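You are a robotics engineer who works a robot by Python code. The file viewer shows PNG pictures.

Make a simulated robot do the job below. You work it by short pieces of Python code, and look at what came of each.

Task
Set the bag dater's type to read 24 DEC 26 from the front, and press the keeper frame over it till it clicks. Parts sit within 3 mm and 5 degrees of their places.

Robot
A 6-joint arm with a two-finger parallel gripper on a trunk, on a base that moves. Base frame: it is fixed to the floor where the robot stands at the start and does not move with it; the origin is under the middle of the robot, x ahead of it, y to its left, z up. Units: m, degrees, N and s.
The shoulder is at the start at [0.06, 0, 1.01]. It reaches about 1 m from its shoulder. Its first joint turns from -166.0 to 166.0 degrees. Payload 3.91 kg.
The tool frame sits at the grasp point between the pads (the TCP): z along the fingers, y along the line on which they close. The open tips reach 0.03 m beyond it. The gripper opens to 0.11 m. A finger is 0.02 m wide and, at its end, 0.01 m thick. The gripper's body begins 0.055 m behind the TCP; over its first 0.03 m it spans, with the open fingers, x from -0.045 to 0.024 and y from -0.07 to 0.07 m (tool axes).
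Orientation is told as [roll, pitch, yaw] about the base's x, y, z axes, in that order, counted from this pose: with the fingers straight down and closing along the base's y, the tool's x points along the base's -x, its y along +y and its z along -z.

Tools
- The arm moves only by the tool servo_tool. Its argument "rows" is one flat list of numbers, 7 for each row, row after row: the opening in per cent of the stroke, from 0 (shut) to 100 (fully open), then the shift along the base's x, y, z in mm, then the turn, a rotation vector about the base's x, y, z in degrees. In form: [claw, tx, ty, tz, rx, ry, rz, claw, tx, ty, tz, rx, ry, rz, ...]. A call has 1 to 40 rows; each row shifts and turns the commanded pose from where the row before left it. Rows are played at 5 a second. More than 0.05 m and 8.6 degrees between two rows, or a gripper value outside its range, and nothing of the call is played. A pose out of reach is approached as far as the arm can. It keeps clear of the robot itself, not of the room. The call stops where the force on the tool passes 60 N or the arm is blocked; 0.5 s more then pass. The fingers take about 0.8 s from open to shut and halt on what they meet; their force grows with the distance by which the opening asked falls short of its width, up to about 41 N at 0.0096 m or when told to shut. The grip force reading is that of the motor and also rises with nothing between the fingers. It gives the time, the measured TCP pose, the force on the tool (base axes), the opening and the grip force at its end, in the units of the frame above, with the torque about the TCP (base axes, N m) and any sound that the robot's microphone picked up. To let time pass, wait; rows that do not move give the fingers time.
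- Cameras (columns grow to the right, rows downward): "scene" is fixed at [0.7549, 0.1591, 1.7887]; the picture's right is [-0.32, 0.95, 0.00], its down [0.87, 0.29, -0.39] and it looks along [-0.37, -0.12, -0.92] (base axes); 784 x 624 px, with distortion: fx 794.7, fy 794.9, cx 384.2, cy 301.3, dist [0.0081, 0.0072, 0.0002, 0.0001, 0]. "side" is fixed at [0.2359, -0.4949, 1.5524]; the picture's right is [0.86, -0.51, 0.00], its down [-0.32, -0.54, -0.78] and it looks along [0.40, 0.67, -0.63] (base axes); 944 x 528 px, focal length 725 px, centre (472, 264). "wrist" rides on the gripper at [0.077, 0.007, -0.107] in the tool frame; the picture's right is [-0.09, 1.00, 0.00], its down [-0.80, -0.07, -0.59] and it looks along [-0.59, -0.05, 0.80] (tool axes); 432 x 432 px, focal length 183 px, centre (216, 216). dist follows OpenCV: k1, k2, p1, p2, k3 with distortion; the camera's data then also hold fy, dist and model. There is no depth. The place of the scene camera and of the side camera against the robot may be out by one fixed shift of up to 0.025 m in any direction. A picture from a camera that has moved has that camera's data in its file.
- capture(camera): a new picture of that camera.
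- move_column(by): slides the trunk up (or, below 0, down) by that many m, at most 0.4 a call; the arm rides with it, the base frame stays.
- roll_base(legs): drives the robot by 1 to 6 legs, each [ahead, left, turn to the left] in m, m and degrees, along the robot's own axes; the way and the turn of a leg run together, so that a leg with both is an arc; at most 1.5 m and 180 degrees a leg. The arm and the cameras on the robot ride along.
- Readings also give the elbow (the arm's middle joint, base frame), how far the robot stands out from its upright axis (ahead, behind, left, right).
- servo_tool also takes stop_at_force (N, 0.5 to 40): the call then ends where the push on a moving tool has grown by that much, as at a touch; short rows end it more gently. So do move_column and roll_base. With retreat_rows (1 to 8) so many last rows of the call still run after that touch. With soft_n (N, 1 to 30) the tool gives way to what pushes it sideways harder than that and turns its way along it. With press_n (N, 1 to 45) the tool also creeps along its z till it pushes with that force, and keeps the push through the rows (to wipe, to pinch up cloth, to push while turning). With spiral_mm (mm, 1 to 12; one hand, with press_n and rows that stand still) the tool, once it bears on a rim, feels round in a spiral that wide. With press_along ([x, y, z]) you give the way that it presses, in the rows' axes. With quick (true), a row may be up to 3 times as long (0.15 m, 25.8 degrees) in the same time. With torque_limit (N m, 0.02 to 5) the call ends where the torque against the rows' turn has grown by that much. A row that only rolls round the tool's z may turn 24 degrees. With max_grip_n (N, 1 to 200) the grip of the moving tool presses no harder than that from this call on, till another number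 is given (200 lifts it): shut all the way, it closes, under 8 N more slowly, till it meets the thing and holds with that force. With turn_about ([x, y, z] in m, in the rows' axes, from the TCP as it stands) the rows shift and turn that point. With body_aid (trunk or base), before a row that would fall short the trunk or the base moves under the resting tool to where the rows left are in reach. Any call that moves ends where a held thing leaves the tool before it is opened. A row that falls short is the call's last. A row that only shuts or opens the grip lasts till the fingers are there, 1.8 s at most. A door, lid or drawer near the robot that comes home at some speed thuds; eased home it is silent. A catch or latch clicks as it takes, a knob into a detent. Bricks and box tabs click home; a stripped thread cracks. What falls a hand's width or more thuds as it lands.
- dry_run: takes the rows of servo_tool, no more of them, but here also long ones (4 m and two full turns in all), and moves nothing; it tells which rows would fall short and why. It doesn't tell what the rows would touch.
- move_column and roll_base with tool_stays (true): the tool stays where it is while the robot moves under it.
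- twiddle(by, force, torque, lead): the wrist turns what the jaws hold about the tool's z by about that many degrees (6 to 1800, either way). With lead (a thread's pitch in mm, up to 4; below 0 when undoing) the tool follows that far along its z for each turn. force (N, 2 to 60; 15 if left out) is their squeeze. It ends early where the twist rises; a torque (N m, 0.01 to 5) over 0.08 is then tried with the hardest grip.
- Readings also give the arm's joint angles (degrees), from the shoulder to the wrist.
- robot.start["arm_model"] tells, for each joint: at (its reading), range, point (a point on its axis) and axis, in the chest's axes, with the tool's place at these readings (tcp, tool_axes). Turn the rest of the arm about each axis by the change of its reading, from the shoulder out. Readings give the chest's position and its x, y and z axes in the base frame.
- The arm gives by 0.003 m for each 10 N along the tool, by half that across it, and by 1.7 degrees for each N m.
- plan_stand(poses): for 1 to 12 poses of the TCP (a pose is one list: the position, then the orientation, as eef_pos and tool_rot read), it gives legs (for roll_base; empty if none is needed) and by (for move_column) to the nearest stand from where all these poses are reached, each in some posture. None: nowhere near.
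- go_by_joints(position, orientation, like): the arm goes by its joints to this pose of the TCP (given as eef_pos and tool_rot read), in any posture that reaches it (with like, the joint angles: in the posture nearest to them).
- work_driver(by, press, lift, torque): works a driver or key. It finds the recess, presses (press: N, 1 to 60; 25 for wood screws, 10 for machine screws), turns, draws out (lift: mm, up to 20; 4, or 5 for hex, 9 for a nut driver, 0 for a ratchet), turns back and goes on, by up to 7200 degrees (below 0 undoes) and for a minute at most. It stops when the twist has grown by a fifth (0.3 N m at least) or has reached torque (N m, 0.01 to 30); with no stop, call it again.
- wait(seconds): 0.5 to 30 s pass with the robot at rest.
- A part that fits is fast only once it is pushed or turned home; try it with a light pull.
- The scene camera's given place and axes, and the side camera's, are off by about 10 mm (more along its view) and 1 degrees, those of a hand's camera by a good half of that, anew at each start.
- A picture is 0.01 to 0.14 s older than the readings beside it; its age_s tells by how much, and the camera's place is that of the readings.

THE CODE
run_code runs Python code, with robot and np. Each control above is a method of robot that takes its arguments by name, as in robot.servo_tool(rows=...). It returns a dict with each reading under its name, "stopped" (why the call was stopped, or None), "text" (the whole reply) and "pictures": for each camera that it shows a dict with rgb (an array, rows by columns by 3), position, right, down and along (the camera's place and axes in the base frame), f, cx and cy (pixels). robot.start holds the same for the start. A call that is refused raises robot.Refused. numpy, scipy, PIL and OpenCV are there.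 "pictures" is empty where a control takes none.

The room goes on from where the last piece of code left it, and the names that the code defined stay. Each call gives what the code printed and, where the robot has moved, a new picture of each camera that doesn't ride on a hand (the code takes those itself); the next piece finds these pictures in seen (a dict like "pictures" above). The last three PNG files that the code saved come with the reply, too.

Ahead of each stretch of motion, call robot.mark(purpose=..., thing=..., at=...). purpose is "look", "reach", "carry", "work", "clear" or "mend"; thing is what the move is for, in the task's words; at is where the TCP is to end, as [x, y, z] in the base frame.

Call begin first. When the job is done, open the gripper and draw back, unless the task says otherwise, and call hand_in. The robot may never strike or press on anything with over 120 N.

Request:
begin()

```text
The code runs in /workdir/runs/start0.
time: 0.0
eef_pos: [0.4903, 0.3364, 1.213]
tool_rot: [-0.1, 0.0, 0.0]
contact_force: [-0.1, 0.0, -0.8]
wrist_torque: [-0.02, 0.01, -0.02]
width: 0.11
grasp_force: 0.1
joint angles: [-44.9, 30.9, 0.0, 49.0, 0.0, 100.1, 44.9]
elbow: [0.1865, 0.1244, 1.4068]
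trunk travel left (down, up): [-0.425, 0.115]
robot x, y, heading: [-0.0005, 0.0005, -0.0]
stands out: [0.541, 0.28, 0.434, 0.28]
chest position: [-0.0, 0.0021, 1.0104]
chest axes: [[1.0, 0.0, -0.0008], [0.0, 1.0, -0.0012], [0.0008, 0.0012, 1.0]]
at 0 s; pictures: scene, side
```

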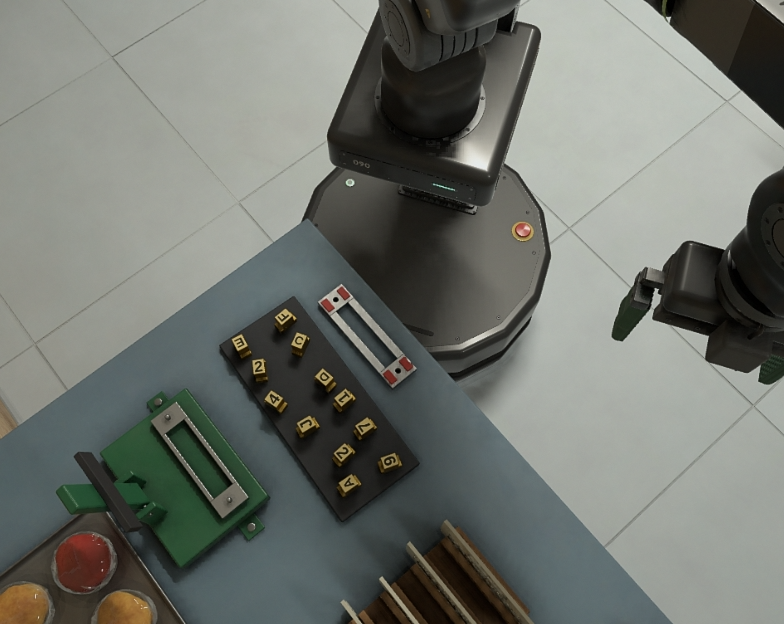

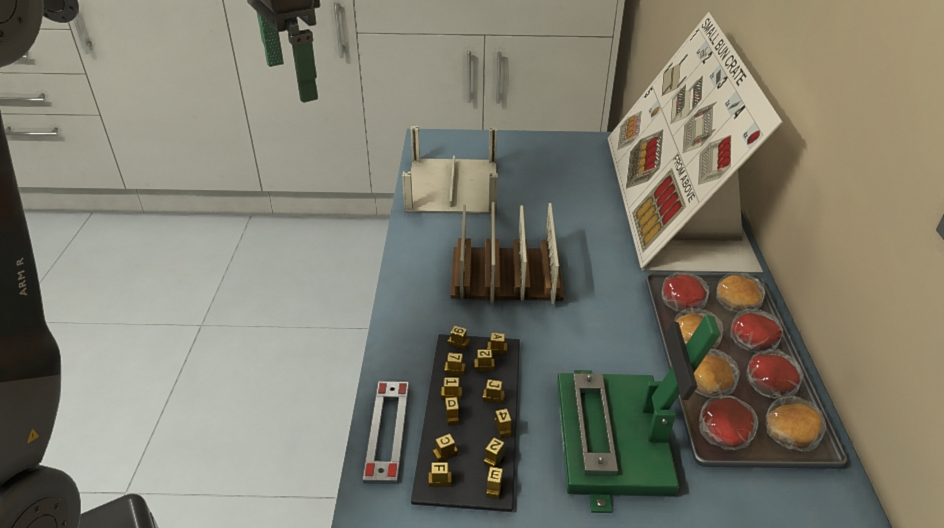

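```python
import numpy as np, cv2
from PIL import Image
S=robot.start
print(S.keys())
for k,v in S.items():
    if k!='pictures': print(k,v)
for k,p in S['pictures'].items():
    print(k,{a:b for a,b in p.items() if a!='rgb'})
def crop(p,box,s,name):
    im=Image.fromarray(p['rgb'] if isinstance(p,dict) else p).crop(box)
    im=im.resize((int(im.width*s),int(im.height*s)),Image.LANCZOS); im.save(name); return im
crop(S['pictures']['scene'],(200,270,440,530),4.5,'a.png')
crop(S['pictures']['scene'],(50,370,290,590),4.5,'b.png')
crop(S['pictures']['side'],(350,300,740,528),3.6,'c.png')
```

```text
dict_keys(['stopped', 'text', 'time', 'eef_pos', 'tool_rot', 'contact_force', 'wrist_torque', 'width', 'grasp_force', 'joint angles', 'elbow', 'trunk travel left (down, up)', 'robot x, y, heading', 'stands out', 'chest position', 'chest axes', 'pictures', 'arm_model'])
stopped None
text time: 0.0
eef_pos: [0.4903, 0.3364, 1.213]
tool_rot: [-0.1, 0.0, 0.0]
contact_force: [-0.1, 0.0, -0.8]
wrist_torque: [-0.02, 0.01, -0.02]
width: 0.11
grasp_force: 0.1
joint angles: [-44.9, 30.9, 0.0, 49.0, 0.0, 100.1, 44.9]
elbow: [0.1865, 0.1244, 1.4068]
trunk travel left (down, up): [-0.425, 0.115]
robot x, y, heading: [-0.0005, 0.0005, -0.0]
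stands out: [0.541, 0.28, 0.434, 0.28]
chest position: [-0.0, 0.0021, 1.0104]
chest axes: [[1.0, 0.0, -0.0008], [0.0, 1.0, -0.0012], [0.0008, 0.0012, 1.0]]
time 0.0
eef_pos [0.4903, 0.3364, 1.213]
tool_rot [-0.1, 0.0, 0.0]
contact_force [-0.1, 0.0, -0.8]
wrist_torque [-0.02, 0.01, -0.02]
width 0.11
grasp_force 0.1
joint angles [-44.9, 30.9, 0.0, 49.0, 0.0, 100.1, 44.9]
elbow [0.1865, 0.1244, 1.4068]
trunk travel left (down, up) [-0.425, 0.115]
robot x, y, heading [-0.0005, 0.0005, -0.0]
stands out [0.541, 0.28, 0.434, 0.28]
chest position [-0.0, 0.0021, 1.0104]
chest axes [[1.0, 0.0, -0.0008], [0.0, 1.0, -0.0012], [0.0008, 0.0012, 1.0]]
arm_model {'at': [-44.89, 30.88, 0.0, 49.02, 0.0, 100.09, 44.89], 'range': [[-164.0, 164.0], [-84.0, 118.0], [0.0, 0.0], [2.0, 152.0], [-164.0, 164.0], [-115.0, 115.0], [-172.0, 172.0]], 'point': [[0.0593, -0.001, -0.1798], [0.0592, -0.0012, 0.0002], [0.106, 0.0454, 0.111], [0.1849, 0.1238, 0.3951], [0.2714, 0.2101, 0.3663], [0.4881, 0.334, 0.4095], [0.4882, 0.3341, 0.3395]], 'axis': [[0.0008, 0.0012, -1.0], [-0.7057, 0.7085, 0.0003], [0.0, 0.0, 0.0], [-0.7057, 0.7085, 0.0003], [0.6974, 0.6946, 0.1766], [-0.7057, 0.7085, 0.0002], [0.0009, 0.0012, -1.0]], 'slides': [False, False, False, False, False, False, False], 'tcp': [0.4883, 0.3342, 0.2045], 'tool_axes': [[-1.0, 0.0, -0.0009], [0.0, 1.0, 0.0012], [0.0009, 0.0012, -1.0]]}
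scene {'position': array([0.7549, 0.1591, 1.7887]), 'right': array([-0.3189,  0.9478,  0.    ]), 'down': array([ 0.8741,  0.2941, -0.3867]), 'along': array([-0.3665, -0.1233, -0.9222]), 'f': 794.7, 'cx': 384.2, 'cy': 301.3, 'fy': 794.9, 'dist': array([0.0081, 0.0072, 0.0002, 0.0001, 0.    ]), 'model': 'radial', 'age_s': 0.031}
wrist {'position': array([0.4122, 0.3439, 1.3178]), 'right': array([ 8.820e-02,  9.961e-01, -1.000e-04]), 'down': array([ 0.8022, -0.071 ,  0.5929]), 'along': array([ 0.5905, -0.0524, -0.8054]), 'f': 182.8, 'cx': 216.0, 'cy': 216.0, 'age_s': 0.042}
side {'position': array([ 0.2359, -0.4949,  1.5524]), 'right': array([ 0.8624, -0.5062,  0.    ]), 'down': array([-0.3164, -0.5391, -0.7805]), 'along': array([ 0.3951,  0.6731, -0.6251]), 'f': 725.3, 'cx': 472.0, 'cy': 264.0, 'age_s': 0.039}
at 0 s; pictures: a.png, b.png, c.png
```

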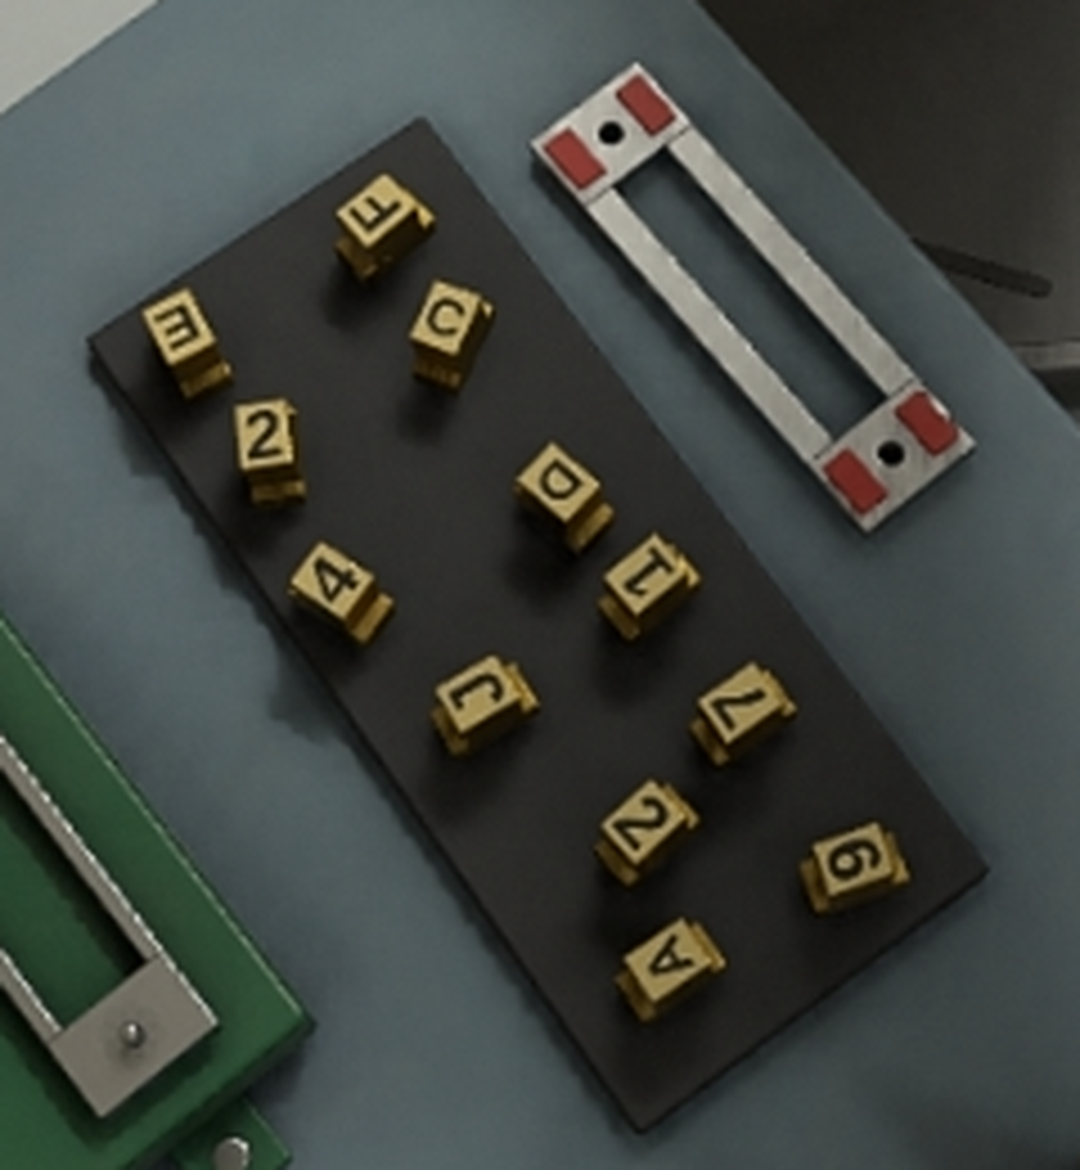

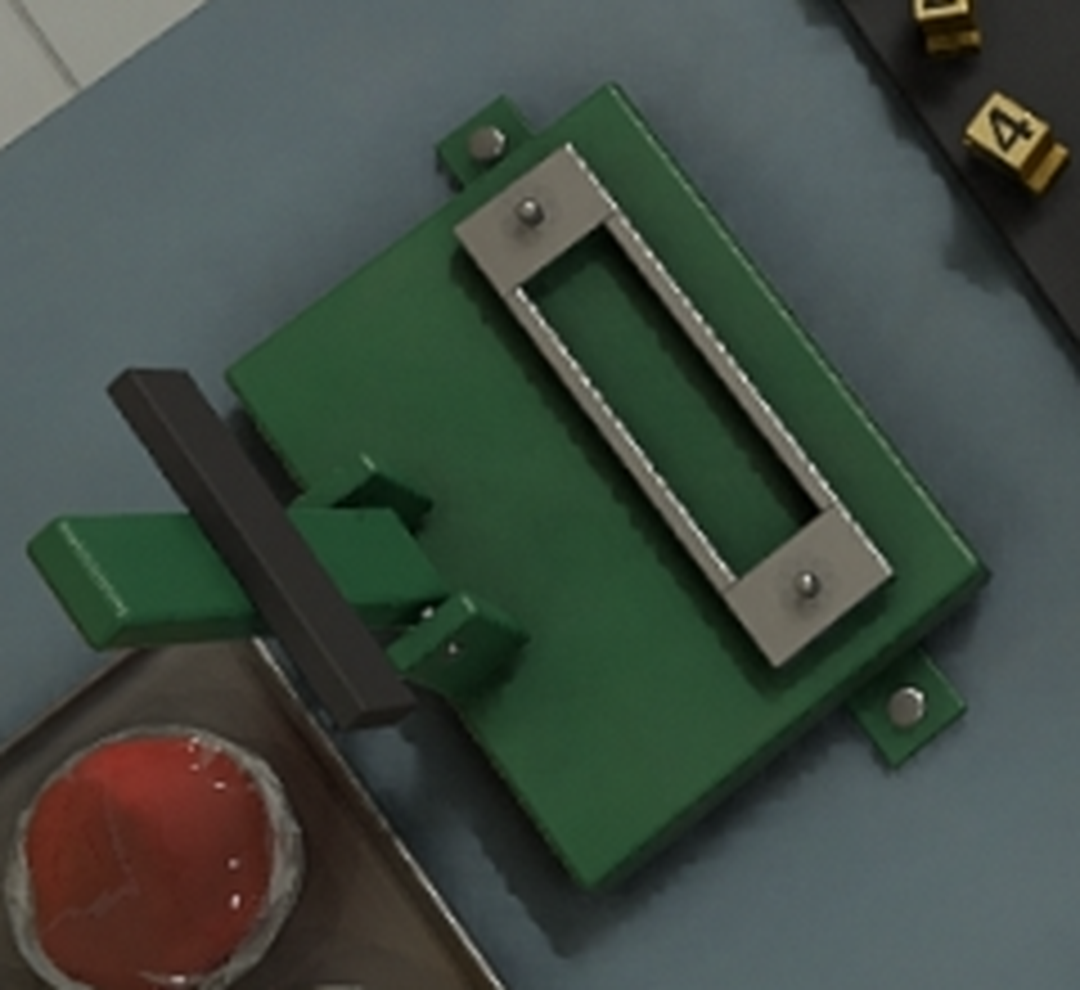

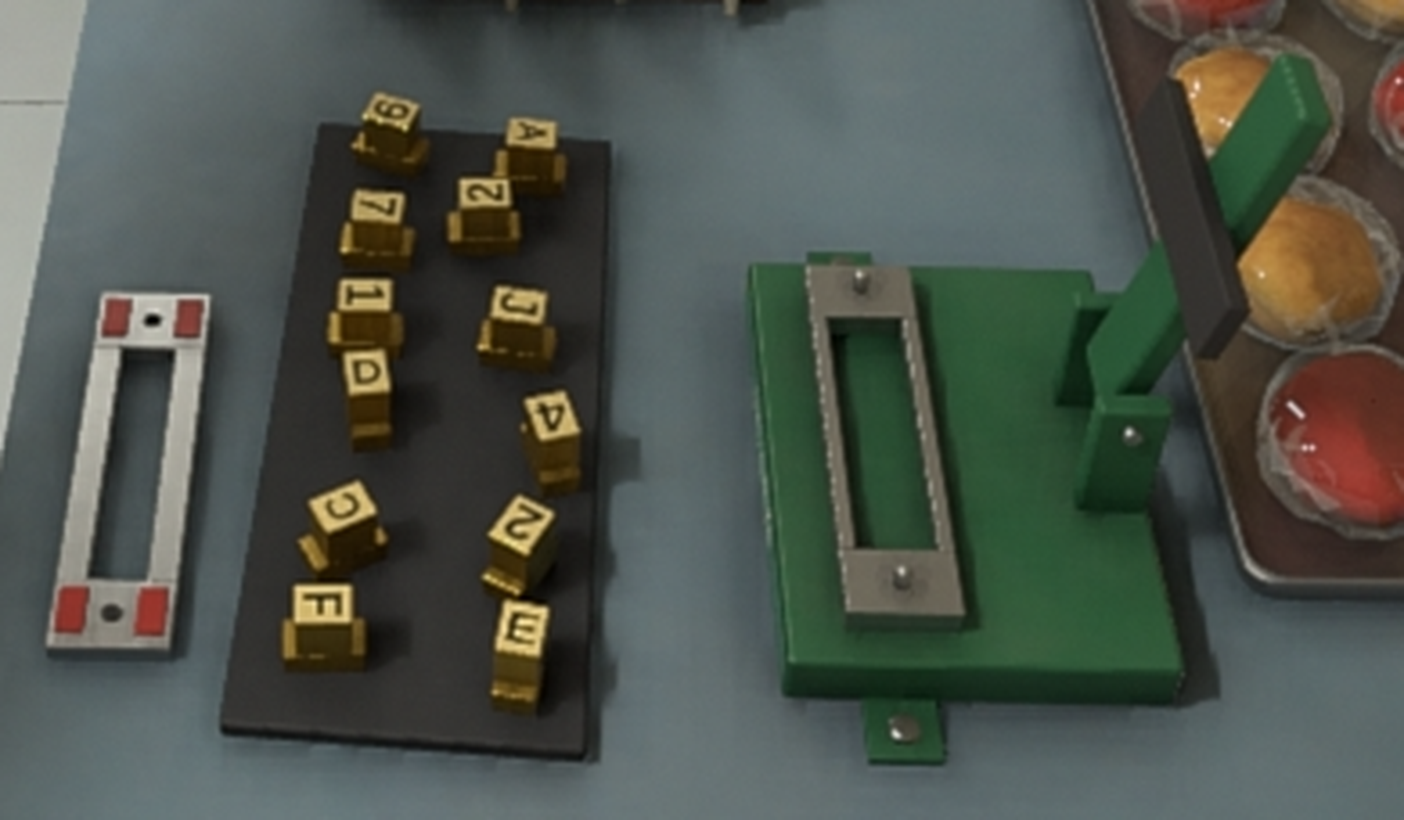

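```python
def ray(p,uv):
    u,v=uv
    if 'dist' in p and p['dist'] is not None:
        K=np.array([[p['f'],0,p['cx']],[0,p.get('fy',p['f']),p['cy']],[0,0,1.]])
        x,y=cv2.undistortPoints(np.array([[[u,v]]],float),K,np.array(p['dist'],float))[0,0]
    else:
        x=(u-p['cx'])/p['f']; y=(v-p['cy'])/p['f']
    d=np.array(p['along'])+x*np.array(p['right'])+y*np.array(p['down'])
    return np.array(p['position'],float),d/np.linalg.norm(d)
def proj(p,X):
    X=np.atleast_2d(X)-np.array(p['position'])
    x=X@p['right']/(X@p['along']); y=X@p['down']/(X@p['along'])
    if 'dist' in p and p['dist'] is not None:
        k1,k2,p1,p2,k3=p['dist']; r2=x*x+y*y; g=1+k1*r2+k2*r2**2+k3*r2**3
        x,y=x*g+2*p1*x*y+p2*(r2+2*x*x), y*g+p1*(r2+2*y*y)+2*p2*x*y
    return np.stack([p['cx']+p['f']*x,p['cy']+p.get('fy',p['f'])*y],1)
def tri(obs):
    A=np.zeros((3,3));b=np.zeros(3);R=[]
    for p,uv in obs:
        o,d=ray(p,uv);M=np.eye(3)-np.outer(d,d);A+=M;b+=M@o;R.append((M,o))
    X=np.linalg.solve(A,b)
    return X,[round(np.linalg.norm(M@(X-o))*1000,1) for M,o in R]
def onz(p,uv,z):
    o,d=ray(p,uv);return o+d*(z-o[2])/d[2]
np.set_printoptions(precision=4,suppress=True,linewidth=160)
sc=S['pictures']['scene'];sd=S['pictures']['side']
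A=lambda x,y:(200+x/4.5-.5,270+y/4.5-.5)
B=lambda x,y:(50+x/4.5-.5,370+y/4.5-.5)
C=lambda x,y:(350+x/3.6-.5,300+y/3.6-.5)
pts={'6':(A(853,858),C(392,111)),'A':(A(668,958),C(532,132)),'2a':(A(641,822),C(485,192)),'7':(A(738,703),C(378,207)),'1':(A(647,573),C(365,294)),'J':(A(476,693),C(520,304)),'D':(A(558,483),C(367,371)),'4':(A(333,579),C(552,414)),'C':(A(446,318),C(342,505)),'2b':(A(264,433),C(522,521)),'F':(A(376,211),C(323,603)),'E':(A(178,324),C(523,627)),
'kh1':(A(610,133),C(111,612)),'kh2':(A(890,454),C(152,320)),'pin1':(B(529,208),C(901,572)),'pin2':(B(807,581),C(861,277)),
'ch1':(B(570,145),C(846,612)),'ch2':(B(455,231),C(964,614)),'ch3':(B(777,666),C(908,267)),'ch4':(B(892,572),C(806,266)),
'in1':(B(604,224),C(853,549)),'in2':(B(522,287),C(939,549)),'in3':(B(737,580),C(903,318)),'in4':(B(819,514),C(828,317)),
'tray1':(A(422,118),C(222,730)),'tray2':(A(89,342),C(586,752)),'tray3':(A(638,1128),C(610,142)),'tray4':(A(987,868),C(320,124)),
'base1':(B(612,83),C(785,662)),'base2':(B(228,373),C(1180,670)),'base3':(B(592,885),C(1090,272)),'base4':(B(980,567),C(750,265)),
'k1':(A(638,63),C(48,647)),'k2':(A(532,145),C(172,648)),'k3':(A(868,530),C(211,295)),'k4':(A(974,443),C(102,293)),
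'lever':(B(65,520),C(1285,57))}
P={}
for k,(a,b) in pts.items():
    P[k],e=tri([(sc,a),(sd,b)]);print(k,P[k],e)
Image.fromarray(S['pictures']['wrist']['rgb']).resize((864,864),Image.LANCZOS).save('a.png')
```

```text
6 [0.5753 0.1089 0.8845] [np.float64(5.1), np.float64(5.1)]
A [0.6138 0.0732 0.885 ] [np.float64(5.3), np.float64(5.3)]
2a [0.5835 0.0554 0.8853] [np.float64(5.7), np.float64(5.7)]
7 [0.5469 0.0684 0.8852] [np.float64(5.3), np.float64(5.3)]
1 [0.5224 0.0345 0.8862] [np.float64(5.0), np.float64(5.0)]
J [0.5661 0.004  0.8861] [np.float64(5.5), np.float64(5.5)]
D [0.5067 0.0042 0.8865] [np.float64(5.3), np.float64(5.3)]
4 [ 0.5498 -0.0419  0.8867] [np.float64(5.5), np.float64(5.5)]
C [ 0.4733 -0.0399  0.8876] [np.float64(5.4), np.float64(5.4)]
2b [ 0.5188 -0.0736  0.8877] [np.float64(5.6), np.float64(5.6)]
F [ 0.4507 -0.069   0.8879] [np.float64(5.3), np.float64(5.3)]
E [ 0.4982 -0.1069  0.8884] [np.float64(5.3), np.float64(5.3)]
kh1 [ 0.3996 -0.0221  0.8629] [np.float64(4.8), np.float64(4.8)]
kh2 [0.4633 0.082  0.8604] [np.float64(5.0), np.float64(5.0)]
pin1 [ 0.6086 -0.1492  0.8892] [np.float64(6.4), np.float64(6.4)]
pin2 [ 0.6729 -0.0455  0.8875] [np.float64(6.0), np.float64(6.0)]
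ch1 [ 0.5888 -0.1487  0.8823] [np.float64(6.3), np.float64(6.3)]
ch2 [ 0.6193 -0.1672  0.8822] [np.float64(6.2), np.float64(6.2)]
ch3 [ 0.6937 -0.0458  0.8814] [np.float64(6.0), np.float64(6.0)]
ch4 [ 0.6635 -0.0277  0.8814] [np.float64(6.0), np.float64(6.0)]
in1 [ 0.6051 -0.1314  0.8823] [np.float64(6.6), np.float64(6.6)]
in2 [ 0.6274 -0.1447  0.8827] [np.float64(6.0), np.float64(6.0)]
in3 [ 0.6777 -0.0635  0.8814] [np.float64(6.0), np.float64(6.0)]
in4 [ 0.656  -0.0504  0.8815] [np.float64(6.2), np.float64(6.2)]
tray1 [ 0.4113 -0.0747  0.8596] [np.float64(4.5), np.float64(4.5)]
tray2 [ 0.5027 -0.1366  0.8593] [np.float64(5.4), np.float64(5.4)]
tray3 [0.6521 0.0776 0.8572] [np.float64(5.4), np.float64(5.4)]
tray4 [0.5616 0.141  0.8576] [np.float64(4.9), np.float64(4.9)]
base1 [ 0.5676 -0.1486  0.872 ] [np.float64(6.7), np.float64(6.7)]
base2 [ 0.67   -0.2103  0.8705] [np.float64(6.6), np.float64(6.6)]
base3 [ 0.7557 -0.0712  0.8689] [np.float64(5.5), np.float64(5.5)]
base4 [ 0.6541 -0.0095  0.87  ] [np.float64(6.2), np.float64(6.2)]
k1 [ 0.3771 -0.0226  0.8618] [np.float64(4.0), np.float64(4.0)]
k2 [ 0.4102 -0.0422  0.8615] [np.float64(4.2), np.float64(4.2)]
k3 [0.486  0.0828 0.86  ] [np.float64(4.4), np.float64(4.4)]
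k4 [0.4533 0.1025 0.8604] [np.float64(4.7), np.float64(4.7)]
lever [ 0.7224 -0.1525  1.0527] [np.float64(8.2), np.float64(8.2)]
at 0 s; pictures: a.png
```

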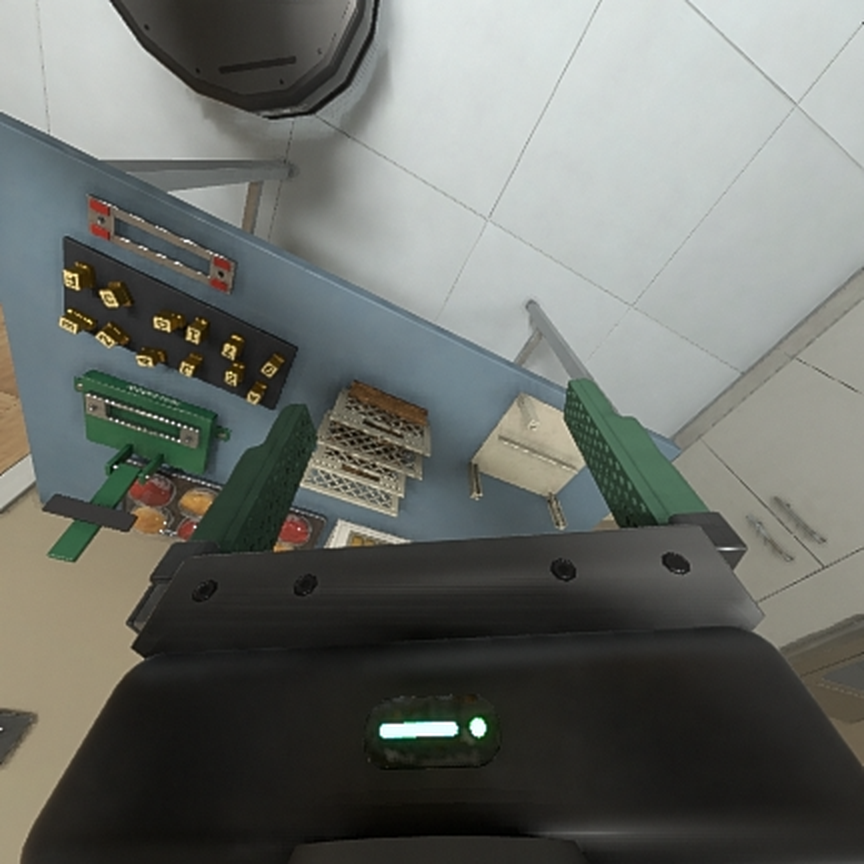

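```python
er=P['pin1']-P['pin2'];er[2]=0;er/=np.linalg.norm(er);eu=np.array([-er[1],er[0],0]);print(er,eu,np.degrees(np.arctan2(eu[1],eu[0])))
O=(P['pin1']+P['pin2'])/2
def rect(p,c,z,w,h,res,ex=None,ey=None,interp=cv2.INTER_CUBIC):
    ex=er if ex is None else ex; ey=eu if ey is None else ey
    nx=int(round(w/res));ny=int(round(h/res))
    a,b=np.meshgrid((np.arange(nx)-(nx-1)/2)*res,-(np.arange(ny)-(ny-1)/2)*res)
    X=np.array([c[0],c[1],z])+a.reshape(-1,1)*ex+b.reshape(-1,1)*ey
    uv=proj(p,X).astype(np.float32).reshape(ny,nx,2)
    return cv2.remap(p['rgb'],uv[...,0],uv[...,1],interp)
c=(P['tray1']+P['tray3'])/2
Image.fromarray(rect(sc,c,0.886,0.28,0.15,0.0002)).save('a.png')
crop(sd,(630,290,760,460),7,'b.png')
crop(sc,(50,430,180,550),8,'c.png')
```

```text
[-0.5265 -0.8502  0.    ] [ 0.8502 -0.5265  0.    ] -31.76731548517016
at 0 s; pictures: a.png, b.png, c.png
```

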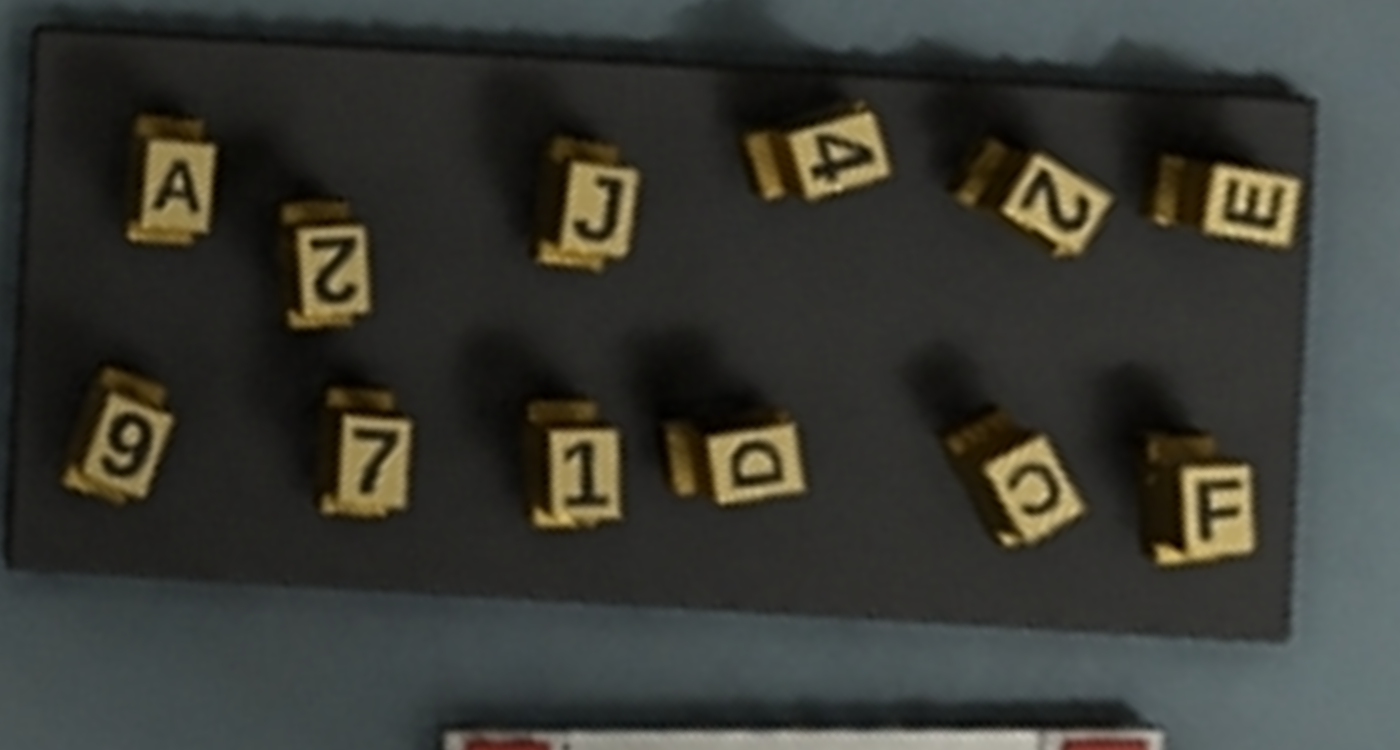

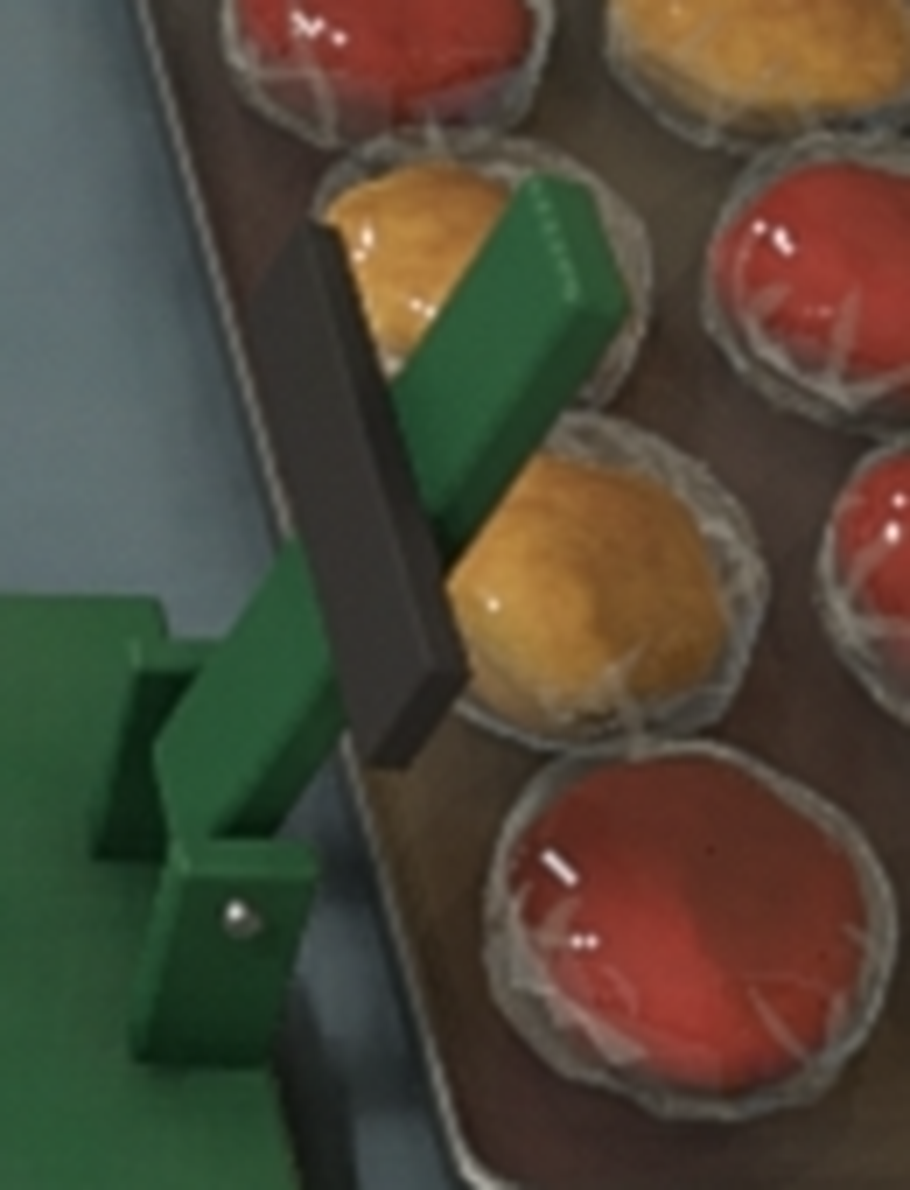

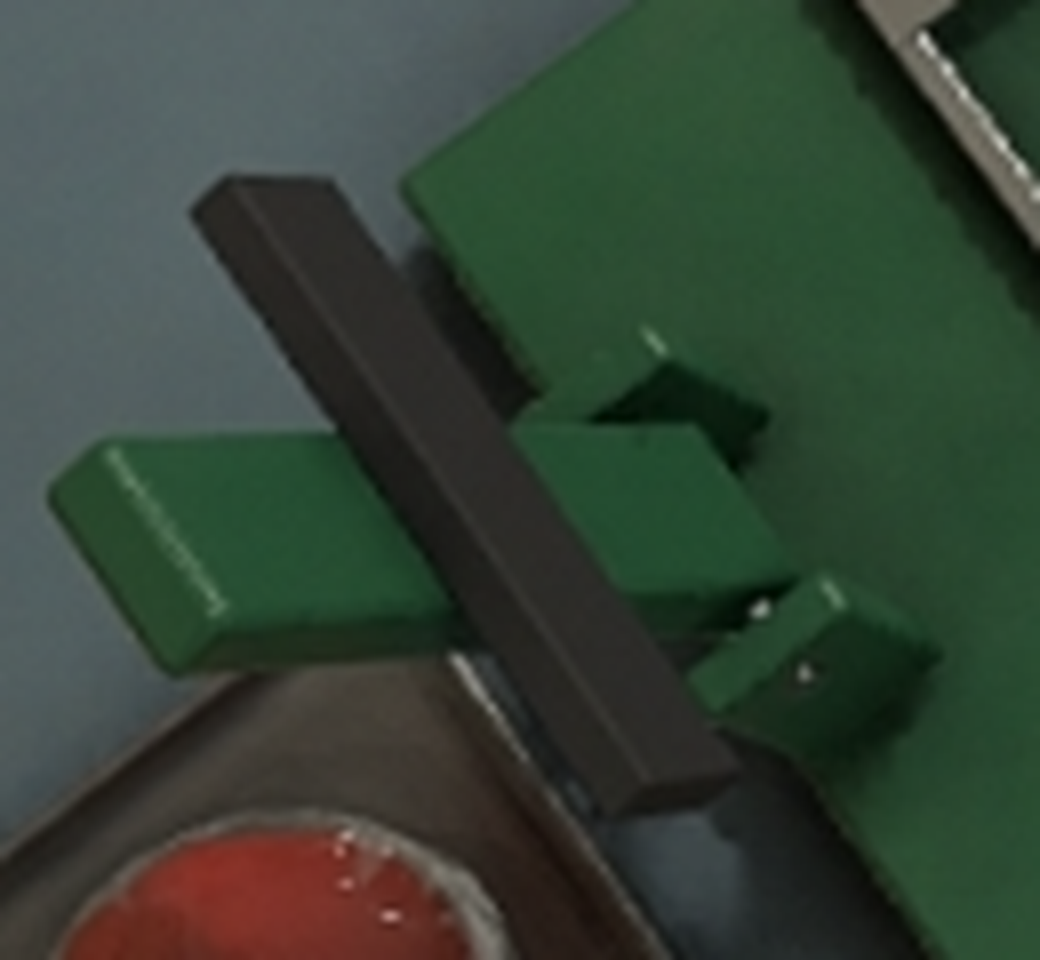

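```python
Bs=lambda x,y:(630+x/7-.5,290+y/7-.5)
Cs=lambda x,y:(50+x/8-.5,430+y/8-.5)
def T(X): 
    d=np.array(X)-O; return np.array([d@er,d@eu,X[2]])
for k,a,b in [('padR_top_front',(235,177),(437,668)),('padR_bot_front',(330,180),(365,765)),('padR_top_back',(192,212),(468,678)),('padL_top_front',(648,783),(303,220)),('padL_bot_front',(740,772),(245,310)),('levR',(108,440),(578,305)),('levL',(222,622),(530,175))]:
    X,e=tri([(sc,Cs(*a)),(sd,Bs(*b))]);print(k,T(X),e)
for k in P: print(k,T(P[k]))
crop(sc,(590,220,784,400),5,'a.png')
crop(sd,(220,0,360,120),7,'b.png')
crop(S['pictures']['wrist'],(20,80,160,290),6,'c.png')
```

```text
padR_top_front [0.0462 0.0835 0.9946] [np.float64(6.0), np.float64(6.0)]
padR_bot_front [0.0467 0.0772 0.9736] [np.float64(6.5), np.float64(6.5)]
padR_top_back [0.0463 0.0893 0.9928] [np.float64(7.0), np.float64(7.0)]
padL_top_front [-0.0491  0.0829  0.9944] [np.float64(6.7), np.float64(6.7)]
padL_bot_front [-0.0492  0.0769  0.974 ] [np.float64(6.5), np.float64(6.5)]
levR [0.012  0.1039 1.0354] [np.float64(6.5), np.float64(6.5)]
levL [-0.015   0.1036  1.0364] [np.float64(7.2), np.float64(7.2)]
6 [-0.1409 -0.1642  0.8845]
A [-0.1308 -0.1127  0.885 ]
2a [-0.0998 -0.1291  0.8853]
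7 [-0.0915 -0.167   0.8852]
1 [-0.0498 -0.17    0.8862]
J [-0.0468 -0.1169  0.8861]
D [-0.0158 -0.1675  0.8865]
4 [ 0.0007 -0.1065  0.8867]
C [ 0.0393 -0.1726  0.8876]
2b [ 0.044  -0.1162  0.8877]
F [ 0.0759 -0.1765  0.8879]
E [ 0.0832 -0.1162  0.8884]
kh1 [ 0.0629 -0.2446  0.8629]
kh2 [-0.0591 -0.2453  0.8604]
pin1 [ 0.061  -0.      0.8892]
pin2 [-0.061  -0.      0.8875]
ch1 [ 0.071  -0.0171  0.8823]
ch2 [0.0707 0.0186 0.8822]
ch3 [-0.0717  0.0179  0.8814]
ch4 [-0.0712 -0.0173  0.8814]
in1 [ 0.0478 -0.0124  0.8823]
in2 [0.0473 0.0136 0.8827]
in3 [-0.0483  0.0135  0.8814]
in4 [-0.048  -0.0117  0.8815]
tray1 [ 0.1015 -0.207   0.8596]
tray2 [ 0.1061 -0.0967  0.8593]
tray3 [-0.1547 -0.0825  0.8572]
tray4 [-0.161  -0.1928  0.8576]
base1 [ 0.082  -0.0352  0.872 ]
base2 [0.0806 0.0843 0.8705]
base3 [-0.0828  0.0839  0.8689]
base4 [-0.0817 -0.0349  0.87  ]
k1 [ 0.0752 -0.2635  0.8618]
k2 [ 0.0745 -0.2251  0.8615]
k3 [-0.0717 -0.2264  0.86  ]
k4 [-0.0712 -0.2646  0.8604]
lever [0.0039 0.0984 1.0527]
at 0 s; pictures: a.png, b.png, c.png
```

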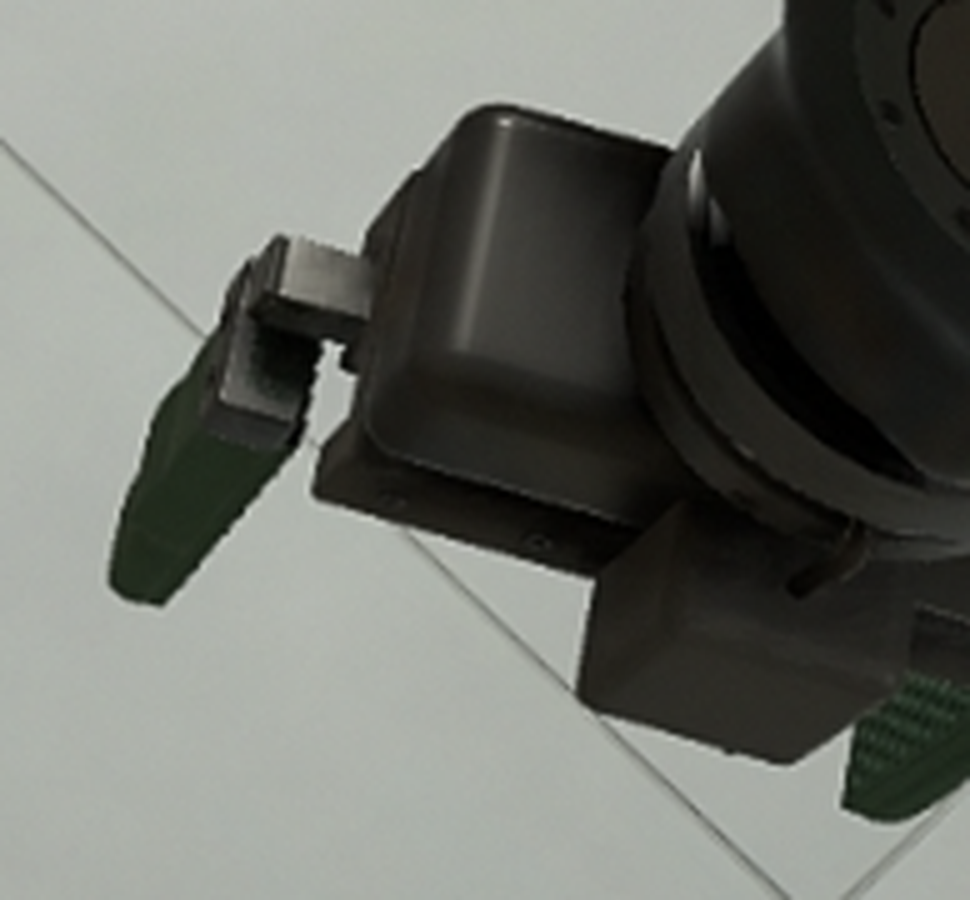

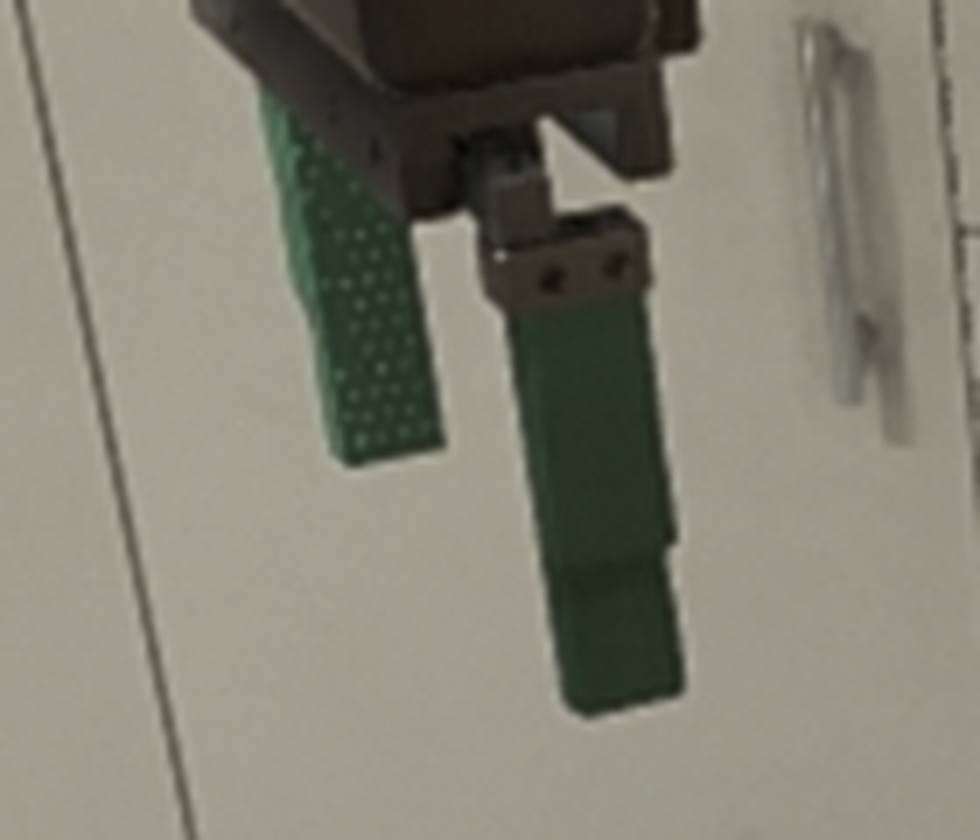

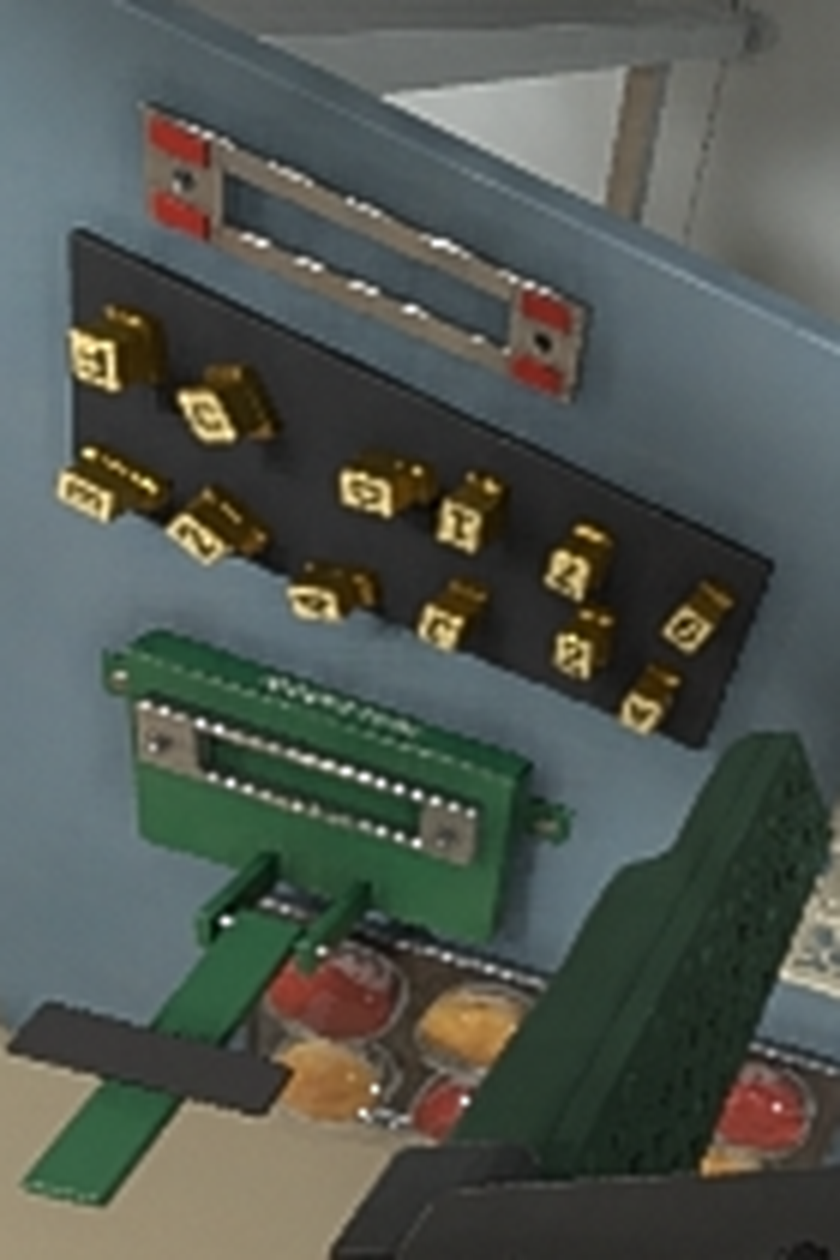

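```python
from scipy.spatial.transform import Rotation as Rot
from scipy.interpolate import PchipInterpolator
R0=np.diag([-1.,1,-1])
def Rtool(rpy): return Rot.from_euler('xyz',rpy,degrees=True).as_matrix()@R0
LOG=[]; last=S
def snap(tag,cams=('wrist',)):
    out={'tag':tag}
    for c in cams:
        r=robot.capture(camera=c); out[c]=r['pictures'][c]
    out['r']={k:v for k,v in last.items() if k not in('pictures','text')}
    out['rc']={k:v for k,v in r.items() if k not in('pictures',)}
    LOG.append(out); return out
def show(r):
    print({k:r.get(k) for k in ('time','eef_pos','tool_rot','contact_force','wrist_torque','width','grasp_force','stopped')})
    for l in r['text'].split('\n'):
        if any(w in l.lower() for w in('sound','click','thud','heard','short','mean')): print('  >>',l)
def mkrows(wps,vmax=0.04,wmax=8.0,n=None,ease=True):
    # wps: list of (x,y,z,yaw,open_mm); first is the start
    W=np.array(wps,float)
    seg=np.maximum(np.linalg.norm(np.diff(W[:,:3],axis=0),axis=1)/vmax,np.abs(np.diff(W[:,3]))/wmax); seg=np.maximum(seg,1e-3)
    s=np.r_[0,np.cumsum(seg)]; f=PchipInterpolator(s,W) 
    N=n or max(2,int(np.ceil(s[-1]))+ (2 if ease else 0))
    while True:
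        v=np.ones(N)
        if ease and N>=4: v[0]=v[-1]=0.35; v[1]=v[-2]=0.75
        t=np.r_[0,np.cumsum(v)]/v.sum()*s[-1]; Q=f(t); D=np.diff(Q,axis=0)
        if np.linalg.norm(D[:,:3],axis=1).max()<0.049 and np.abs(D[:,3]).max()<8.5: break
        N+=1
    return [[float(np.clip(q[4]/1.1,0,100)),*(d[:3]*1000),0,0,d[3]] for q,d in zip(Q[1:],D)]
def flat(rows): return [float(x) for r in rows for x in r]
def play(rows,**kw):
    global last
    last=robot.servo_tool(rows=flat(rows),**kw); show(last); return last
p0=np.array(S['eef_pos'])
tgt=np.array([0.5835,0.0554,1.03])
rows=mkrows([(*p0,0,110),(*tgt,-119,30)])
print(len(rows)); print(robot.dry_run(rows=flat(rows))['text'])
robot.mark(purpose='reach',thing='type 2',at=tgt.tolist())
play(rows)
print(last['text'])
o=snap('hover2a_hi',('wrist','scene','side'))
print({k:v for k,v in o['wrist'].items() if k!='rgb'}); print(o['rc'])
crop(o['wrist'],(0,0,432,432),2.5,'a.png')
```

```text
17
every row is in reach
{'time': 4.9, 'eef_pos': [0.5823, 0.0523, 1.0321], 'tool_rot': [-0.2, -0.1, -119.1], 'contact_force': [-0.2, 0.1, -0.2], 'wrist_torque': [-0.03, 0.01, -0.02], 'width': 0.0302, 'grasp_force': 0.0, 'stopped': None}
time: 4.9
eef_pos: [0.5823, 0.0523, 1.0321]
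tool_rot: [-0.2, -0.1, -119.1]
contact_force: [-0.2, 0.1, -0.2]
wrist_torque: [-0.03, 0.01, -0.02]
width: 0.0302
grasp_force: 0.0
joint angles: [-12.9, 33.2, 0.0, 75.0, 0.1, 72.1, 132.0]
elbow: [0.2485, 0.0427, 1.3971]
joints allow a turn about the tool's z of: [40.0, -300.0]
trunk travel left (down, up): [-0.425, 0.115]
robot x, y, heading: [-0.0005, 0.0005, -0.0]
stands out: [0.65, 0.28, 0.28, 0.28]
chest position: [0.0008, 0.0007, 1.0093]
chest axes: [[1.0, 0.0, -0.0011], [0.0, 1.0, -0.0003], [0.0011, 0.0003, 1.0]]
{'position': array([0.6261, 0.1172, 1.1374]), 'right': array([ 0.8262, -0.5635, -0.0048]), 'down': array([-0.4498, -0.6648,  0.5965]), 'along': array([-0.3393, -0.4907, -0.8026]), 'f': 182.8, 'cx': 216.0, 'cy': 216.0, 'age_s': 0.026}
{'stopped': None, 'text': 'taken', 'taken': ''}
at 5 s; pictures: scene, side, a.png
```

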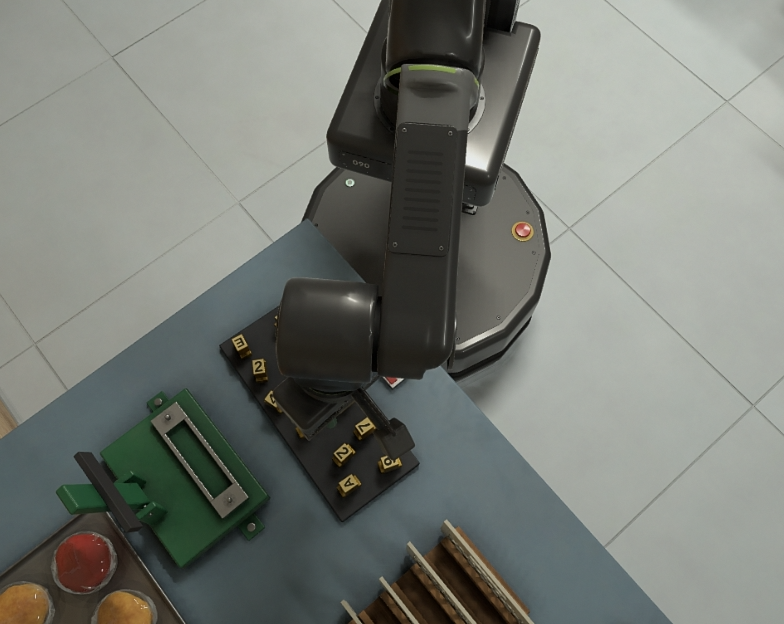

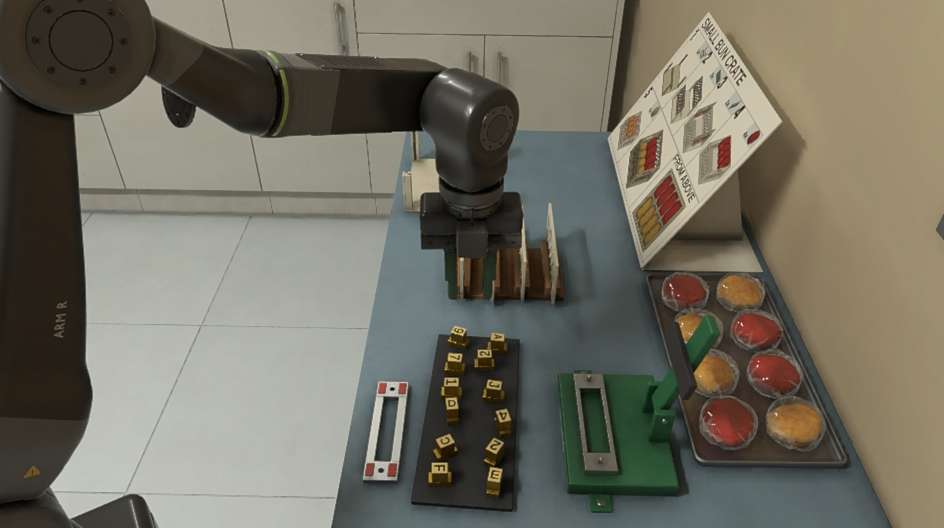

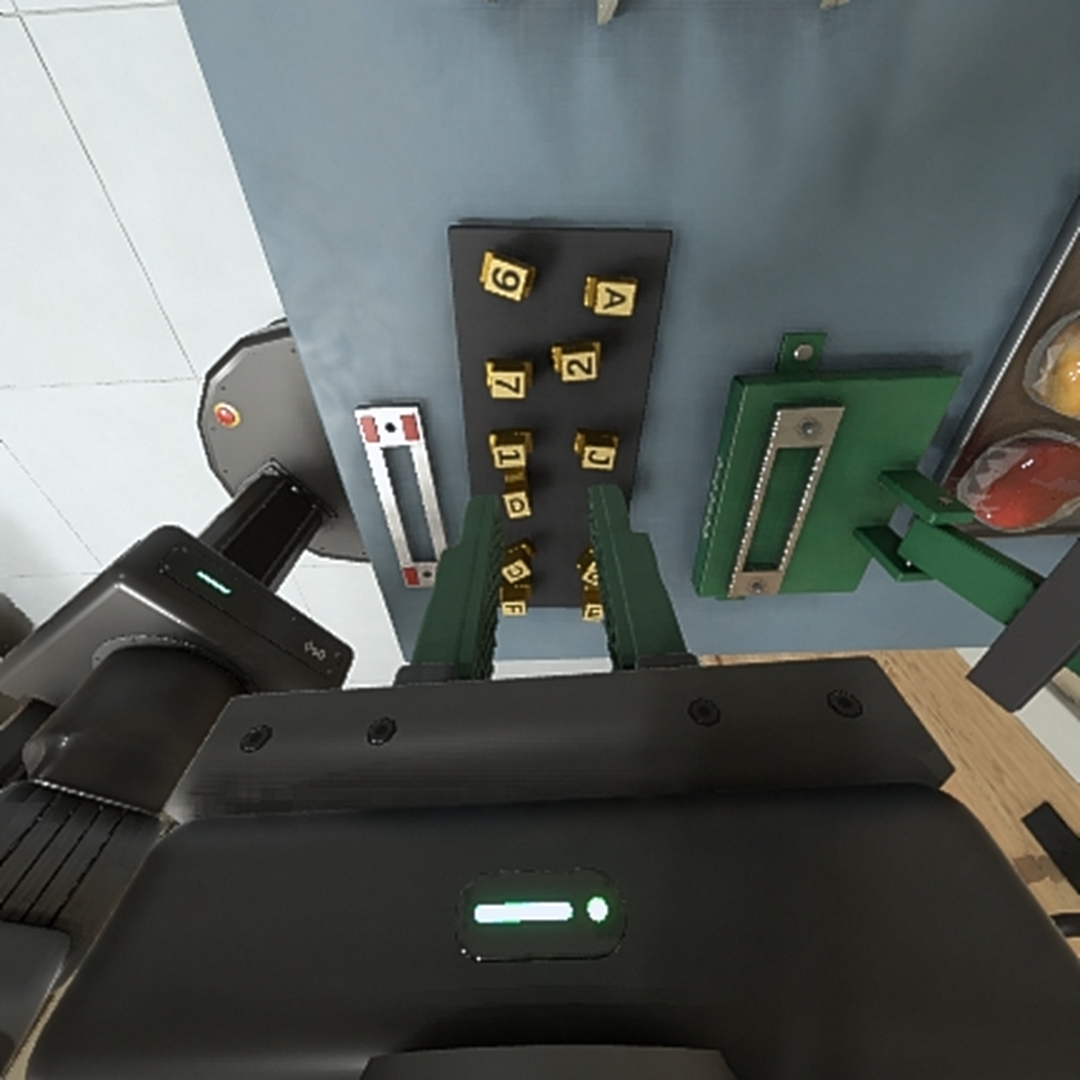

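```python
def mount(r,w):
    R=Rtool(r['tool_rot']);return R.T@(w['position']-np.array(r['eef_pos'])), R.T@np.stack([w['right'],w['down'],w['along']],1)
print(mount(S,S['pictures']['wrist']));print(mount(o['r'],o['wrist']))
crop(o['wrist'],(170,80,280,260),7,'a.png')
crop(o['wrist'],(265,120,395,250),9,'b.png')
crop(o['side'],(400,170,540,320),8,'c.png')
```

```text
(array([ 0.0781,  0.0073, -0.1048]), array([[-0.0882, -0.8022, -0.5905],
       [ 0.9961, -0.072 , -0.051 ],
       [-0.0016, -0.5928,  0.8055]]))
(array([ 0.0778,  0.0063, -0.1055]), array([[-0.0906, -0.8007, -0.5924],
       [ 0.996 , -0.0718, -0.055 ],
       [ 0.0015, -0.5949,  0.8038]]))
at 5 s; pictures: a.png, b.png, c.png
```

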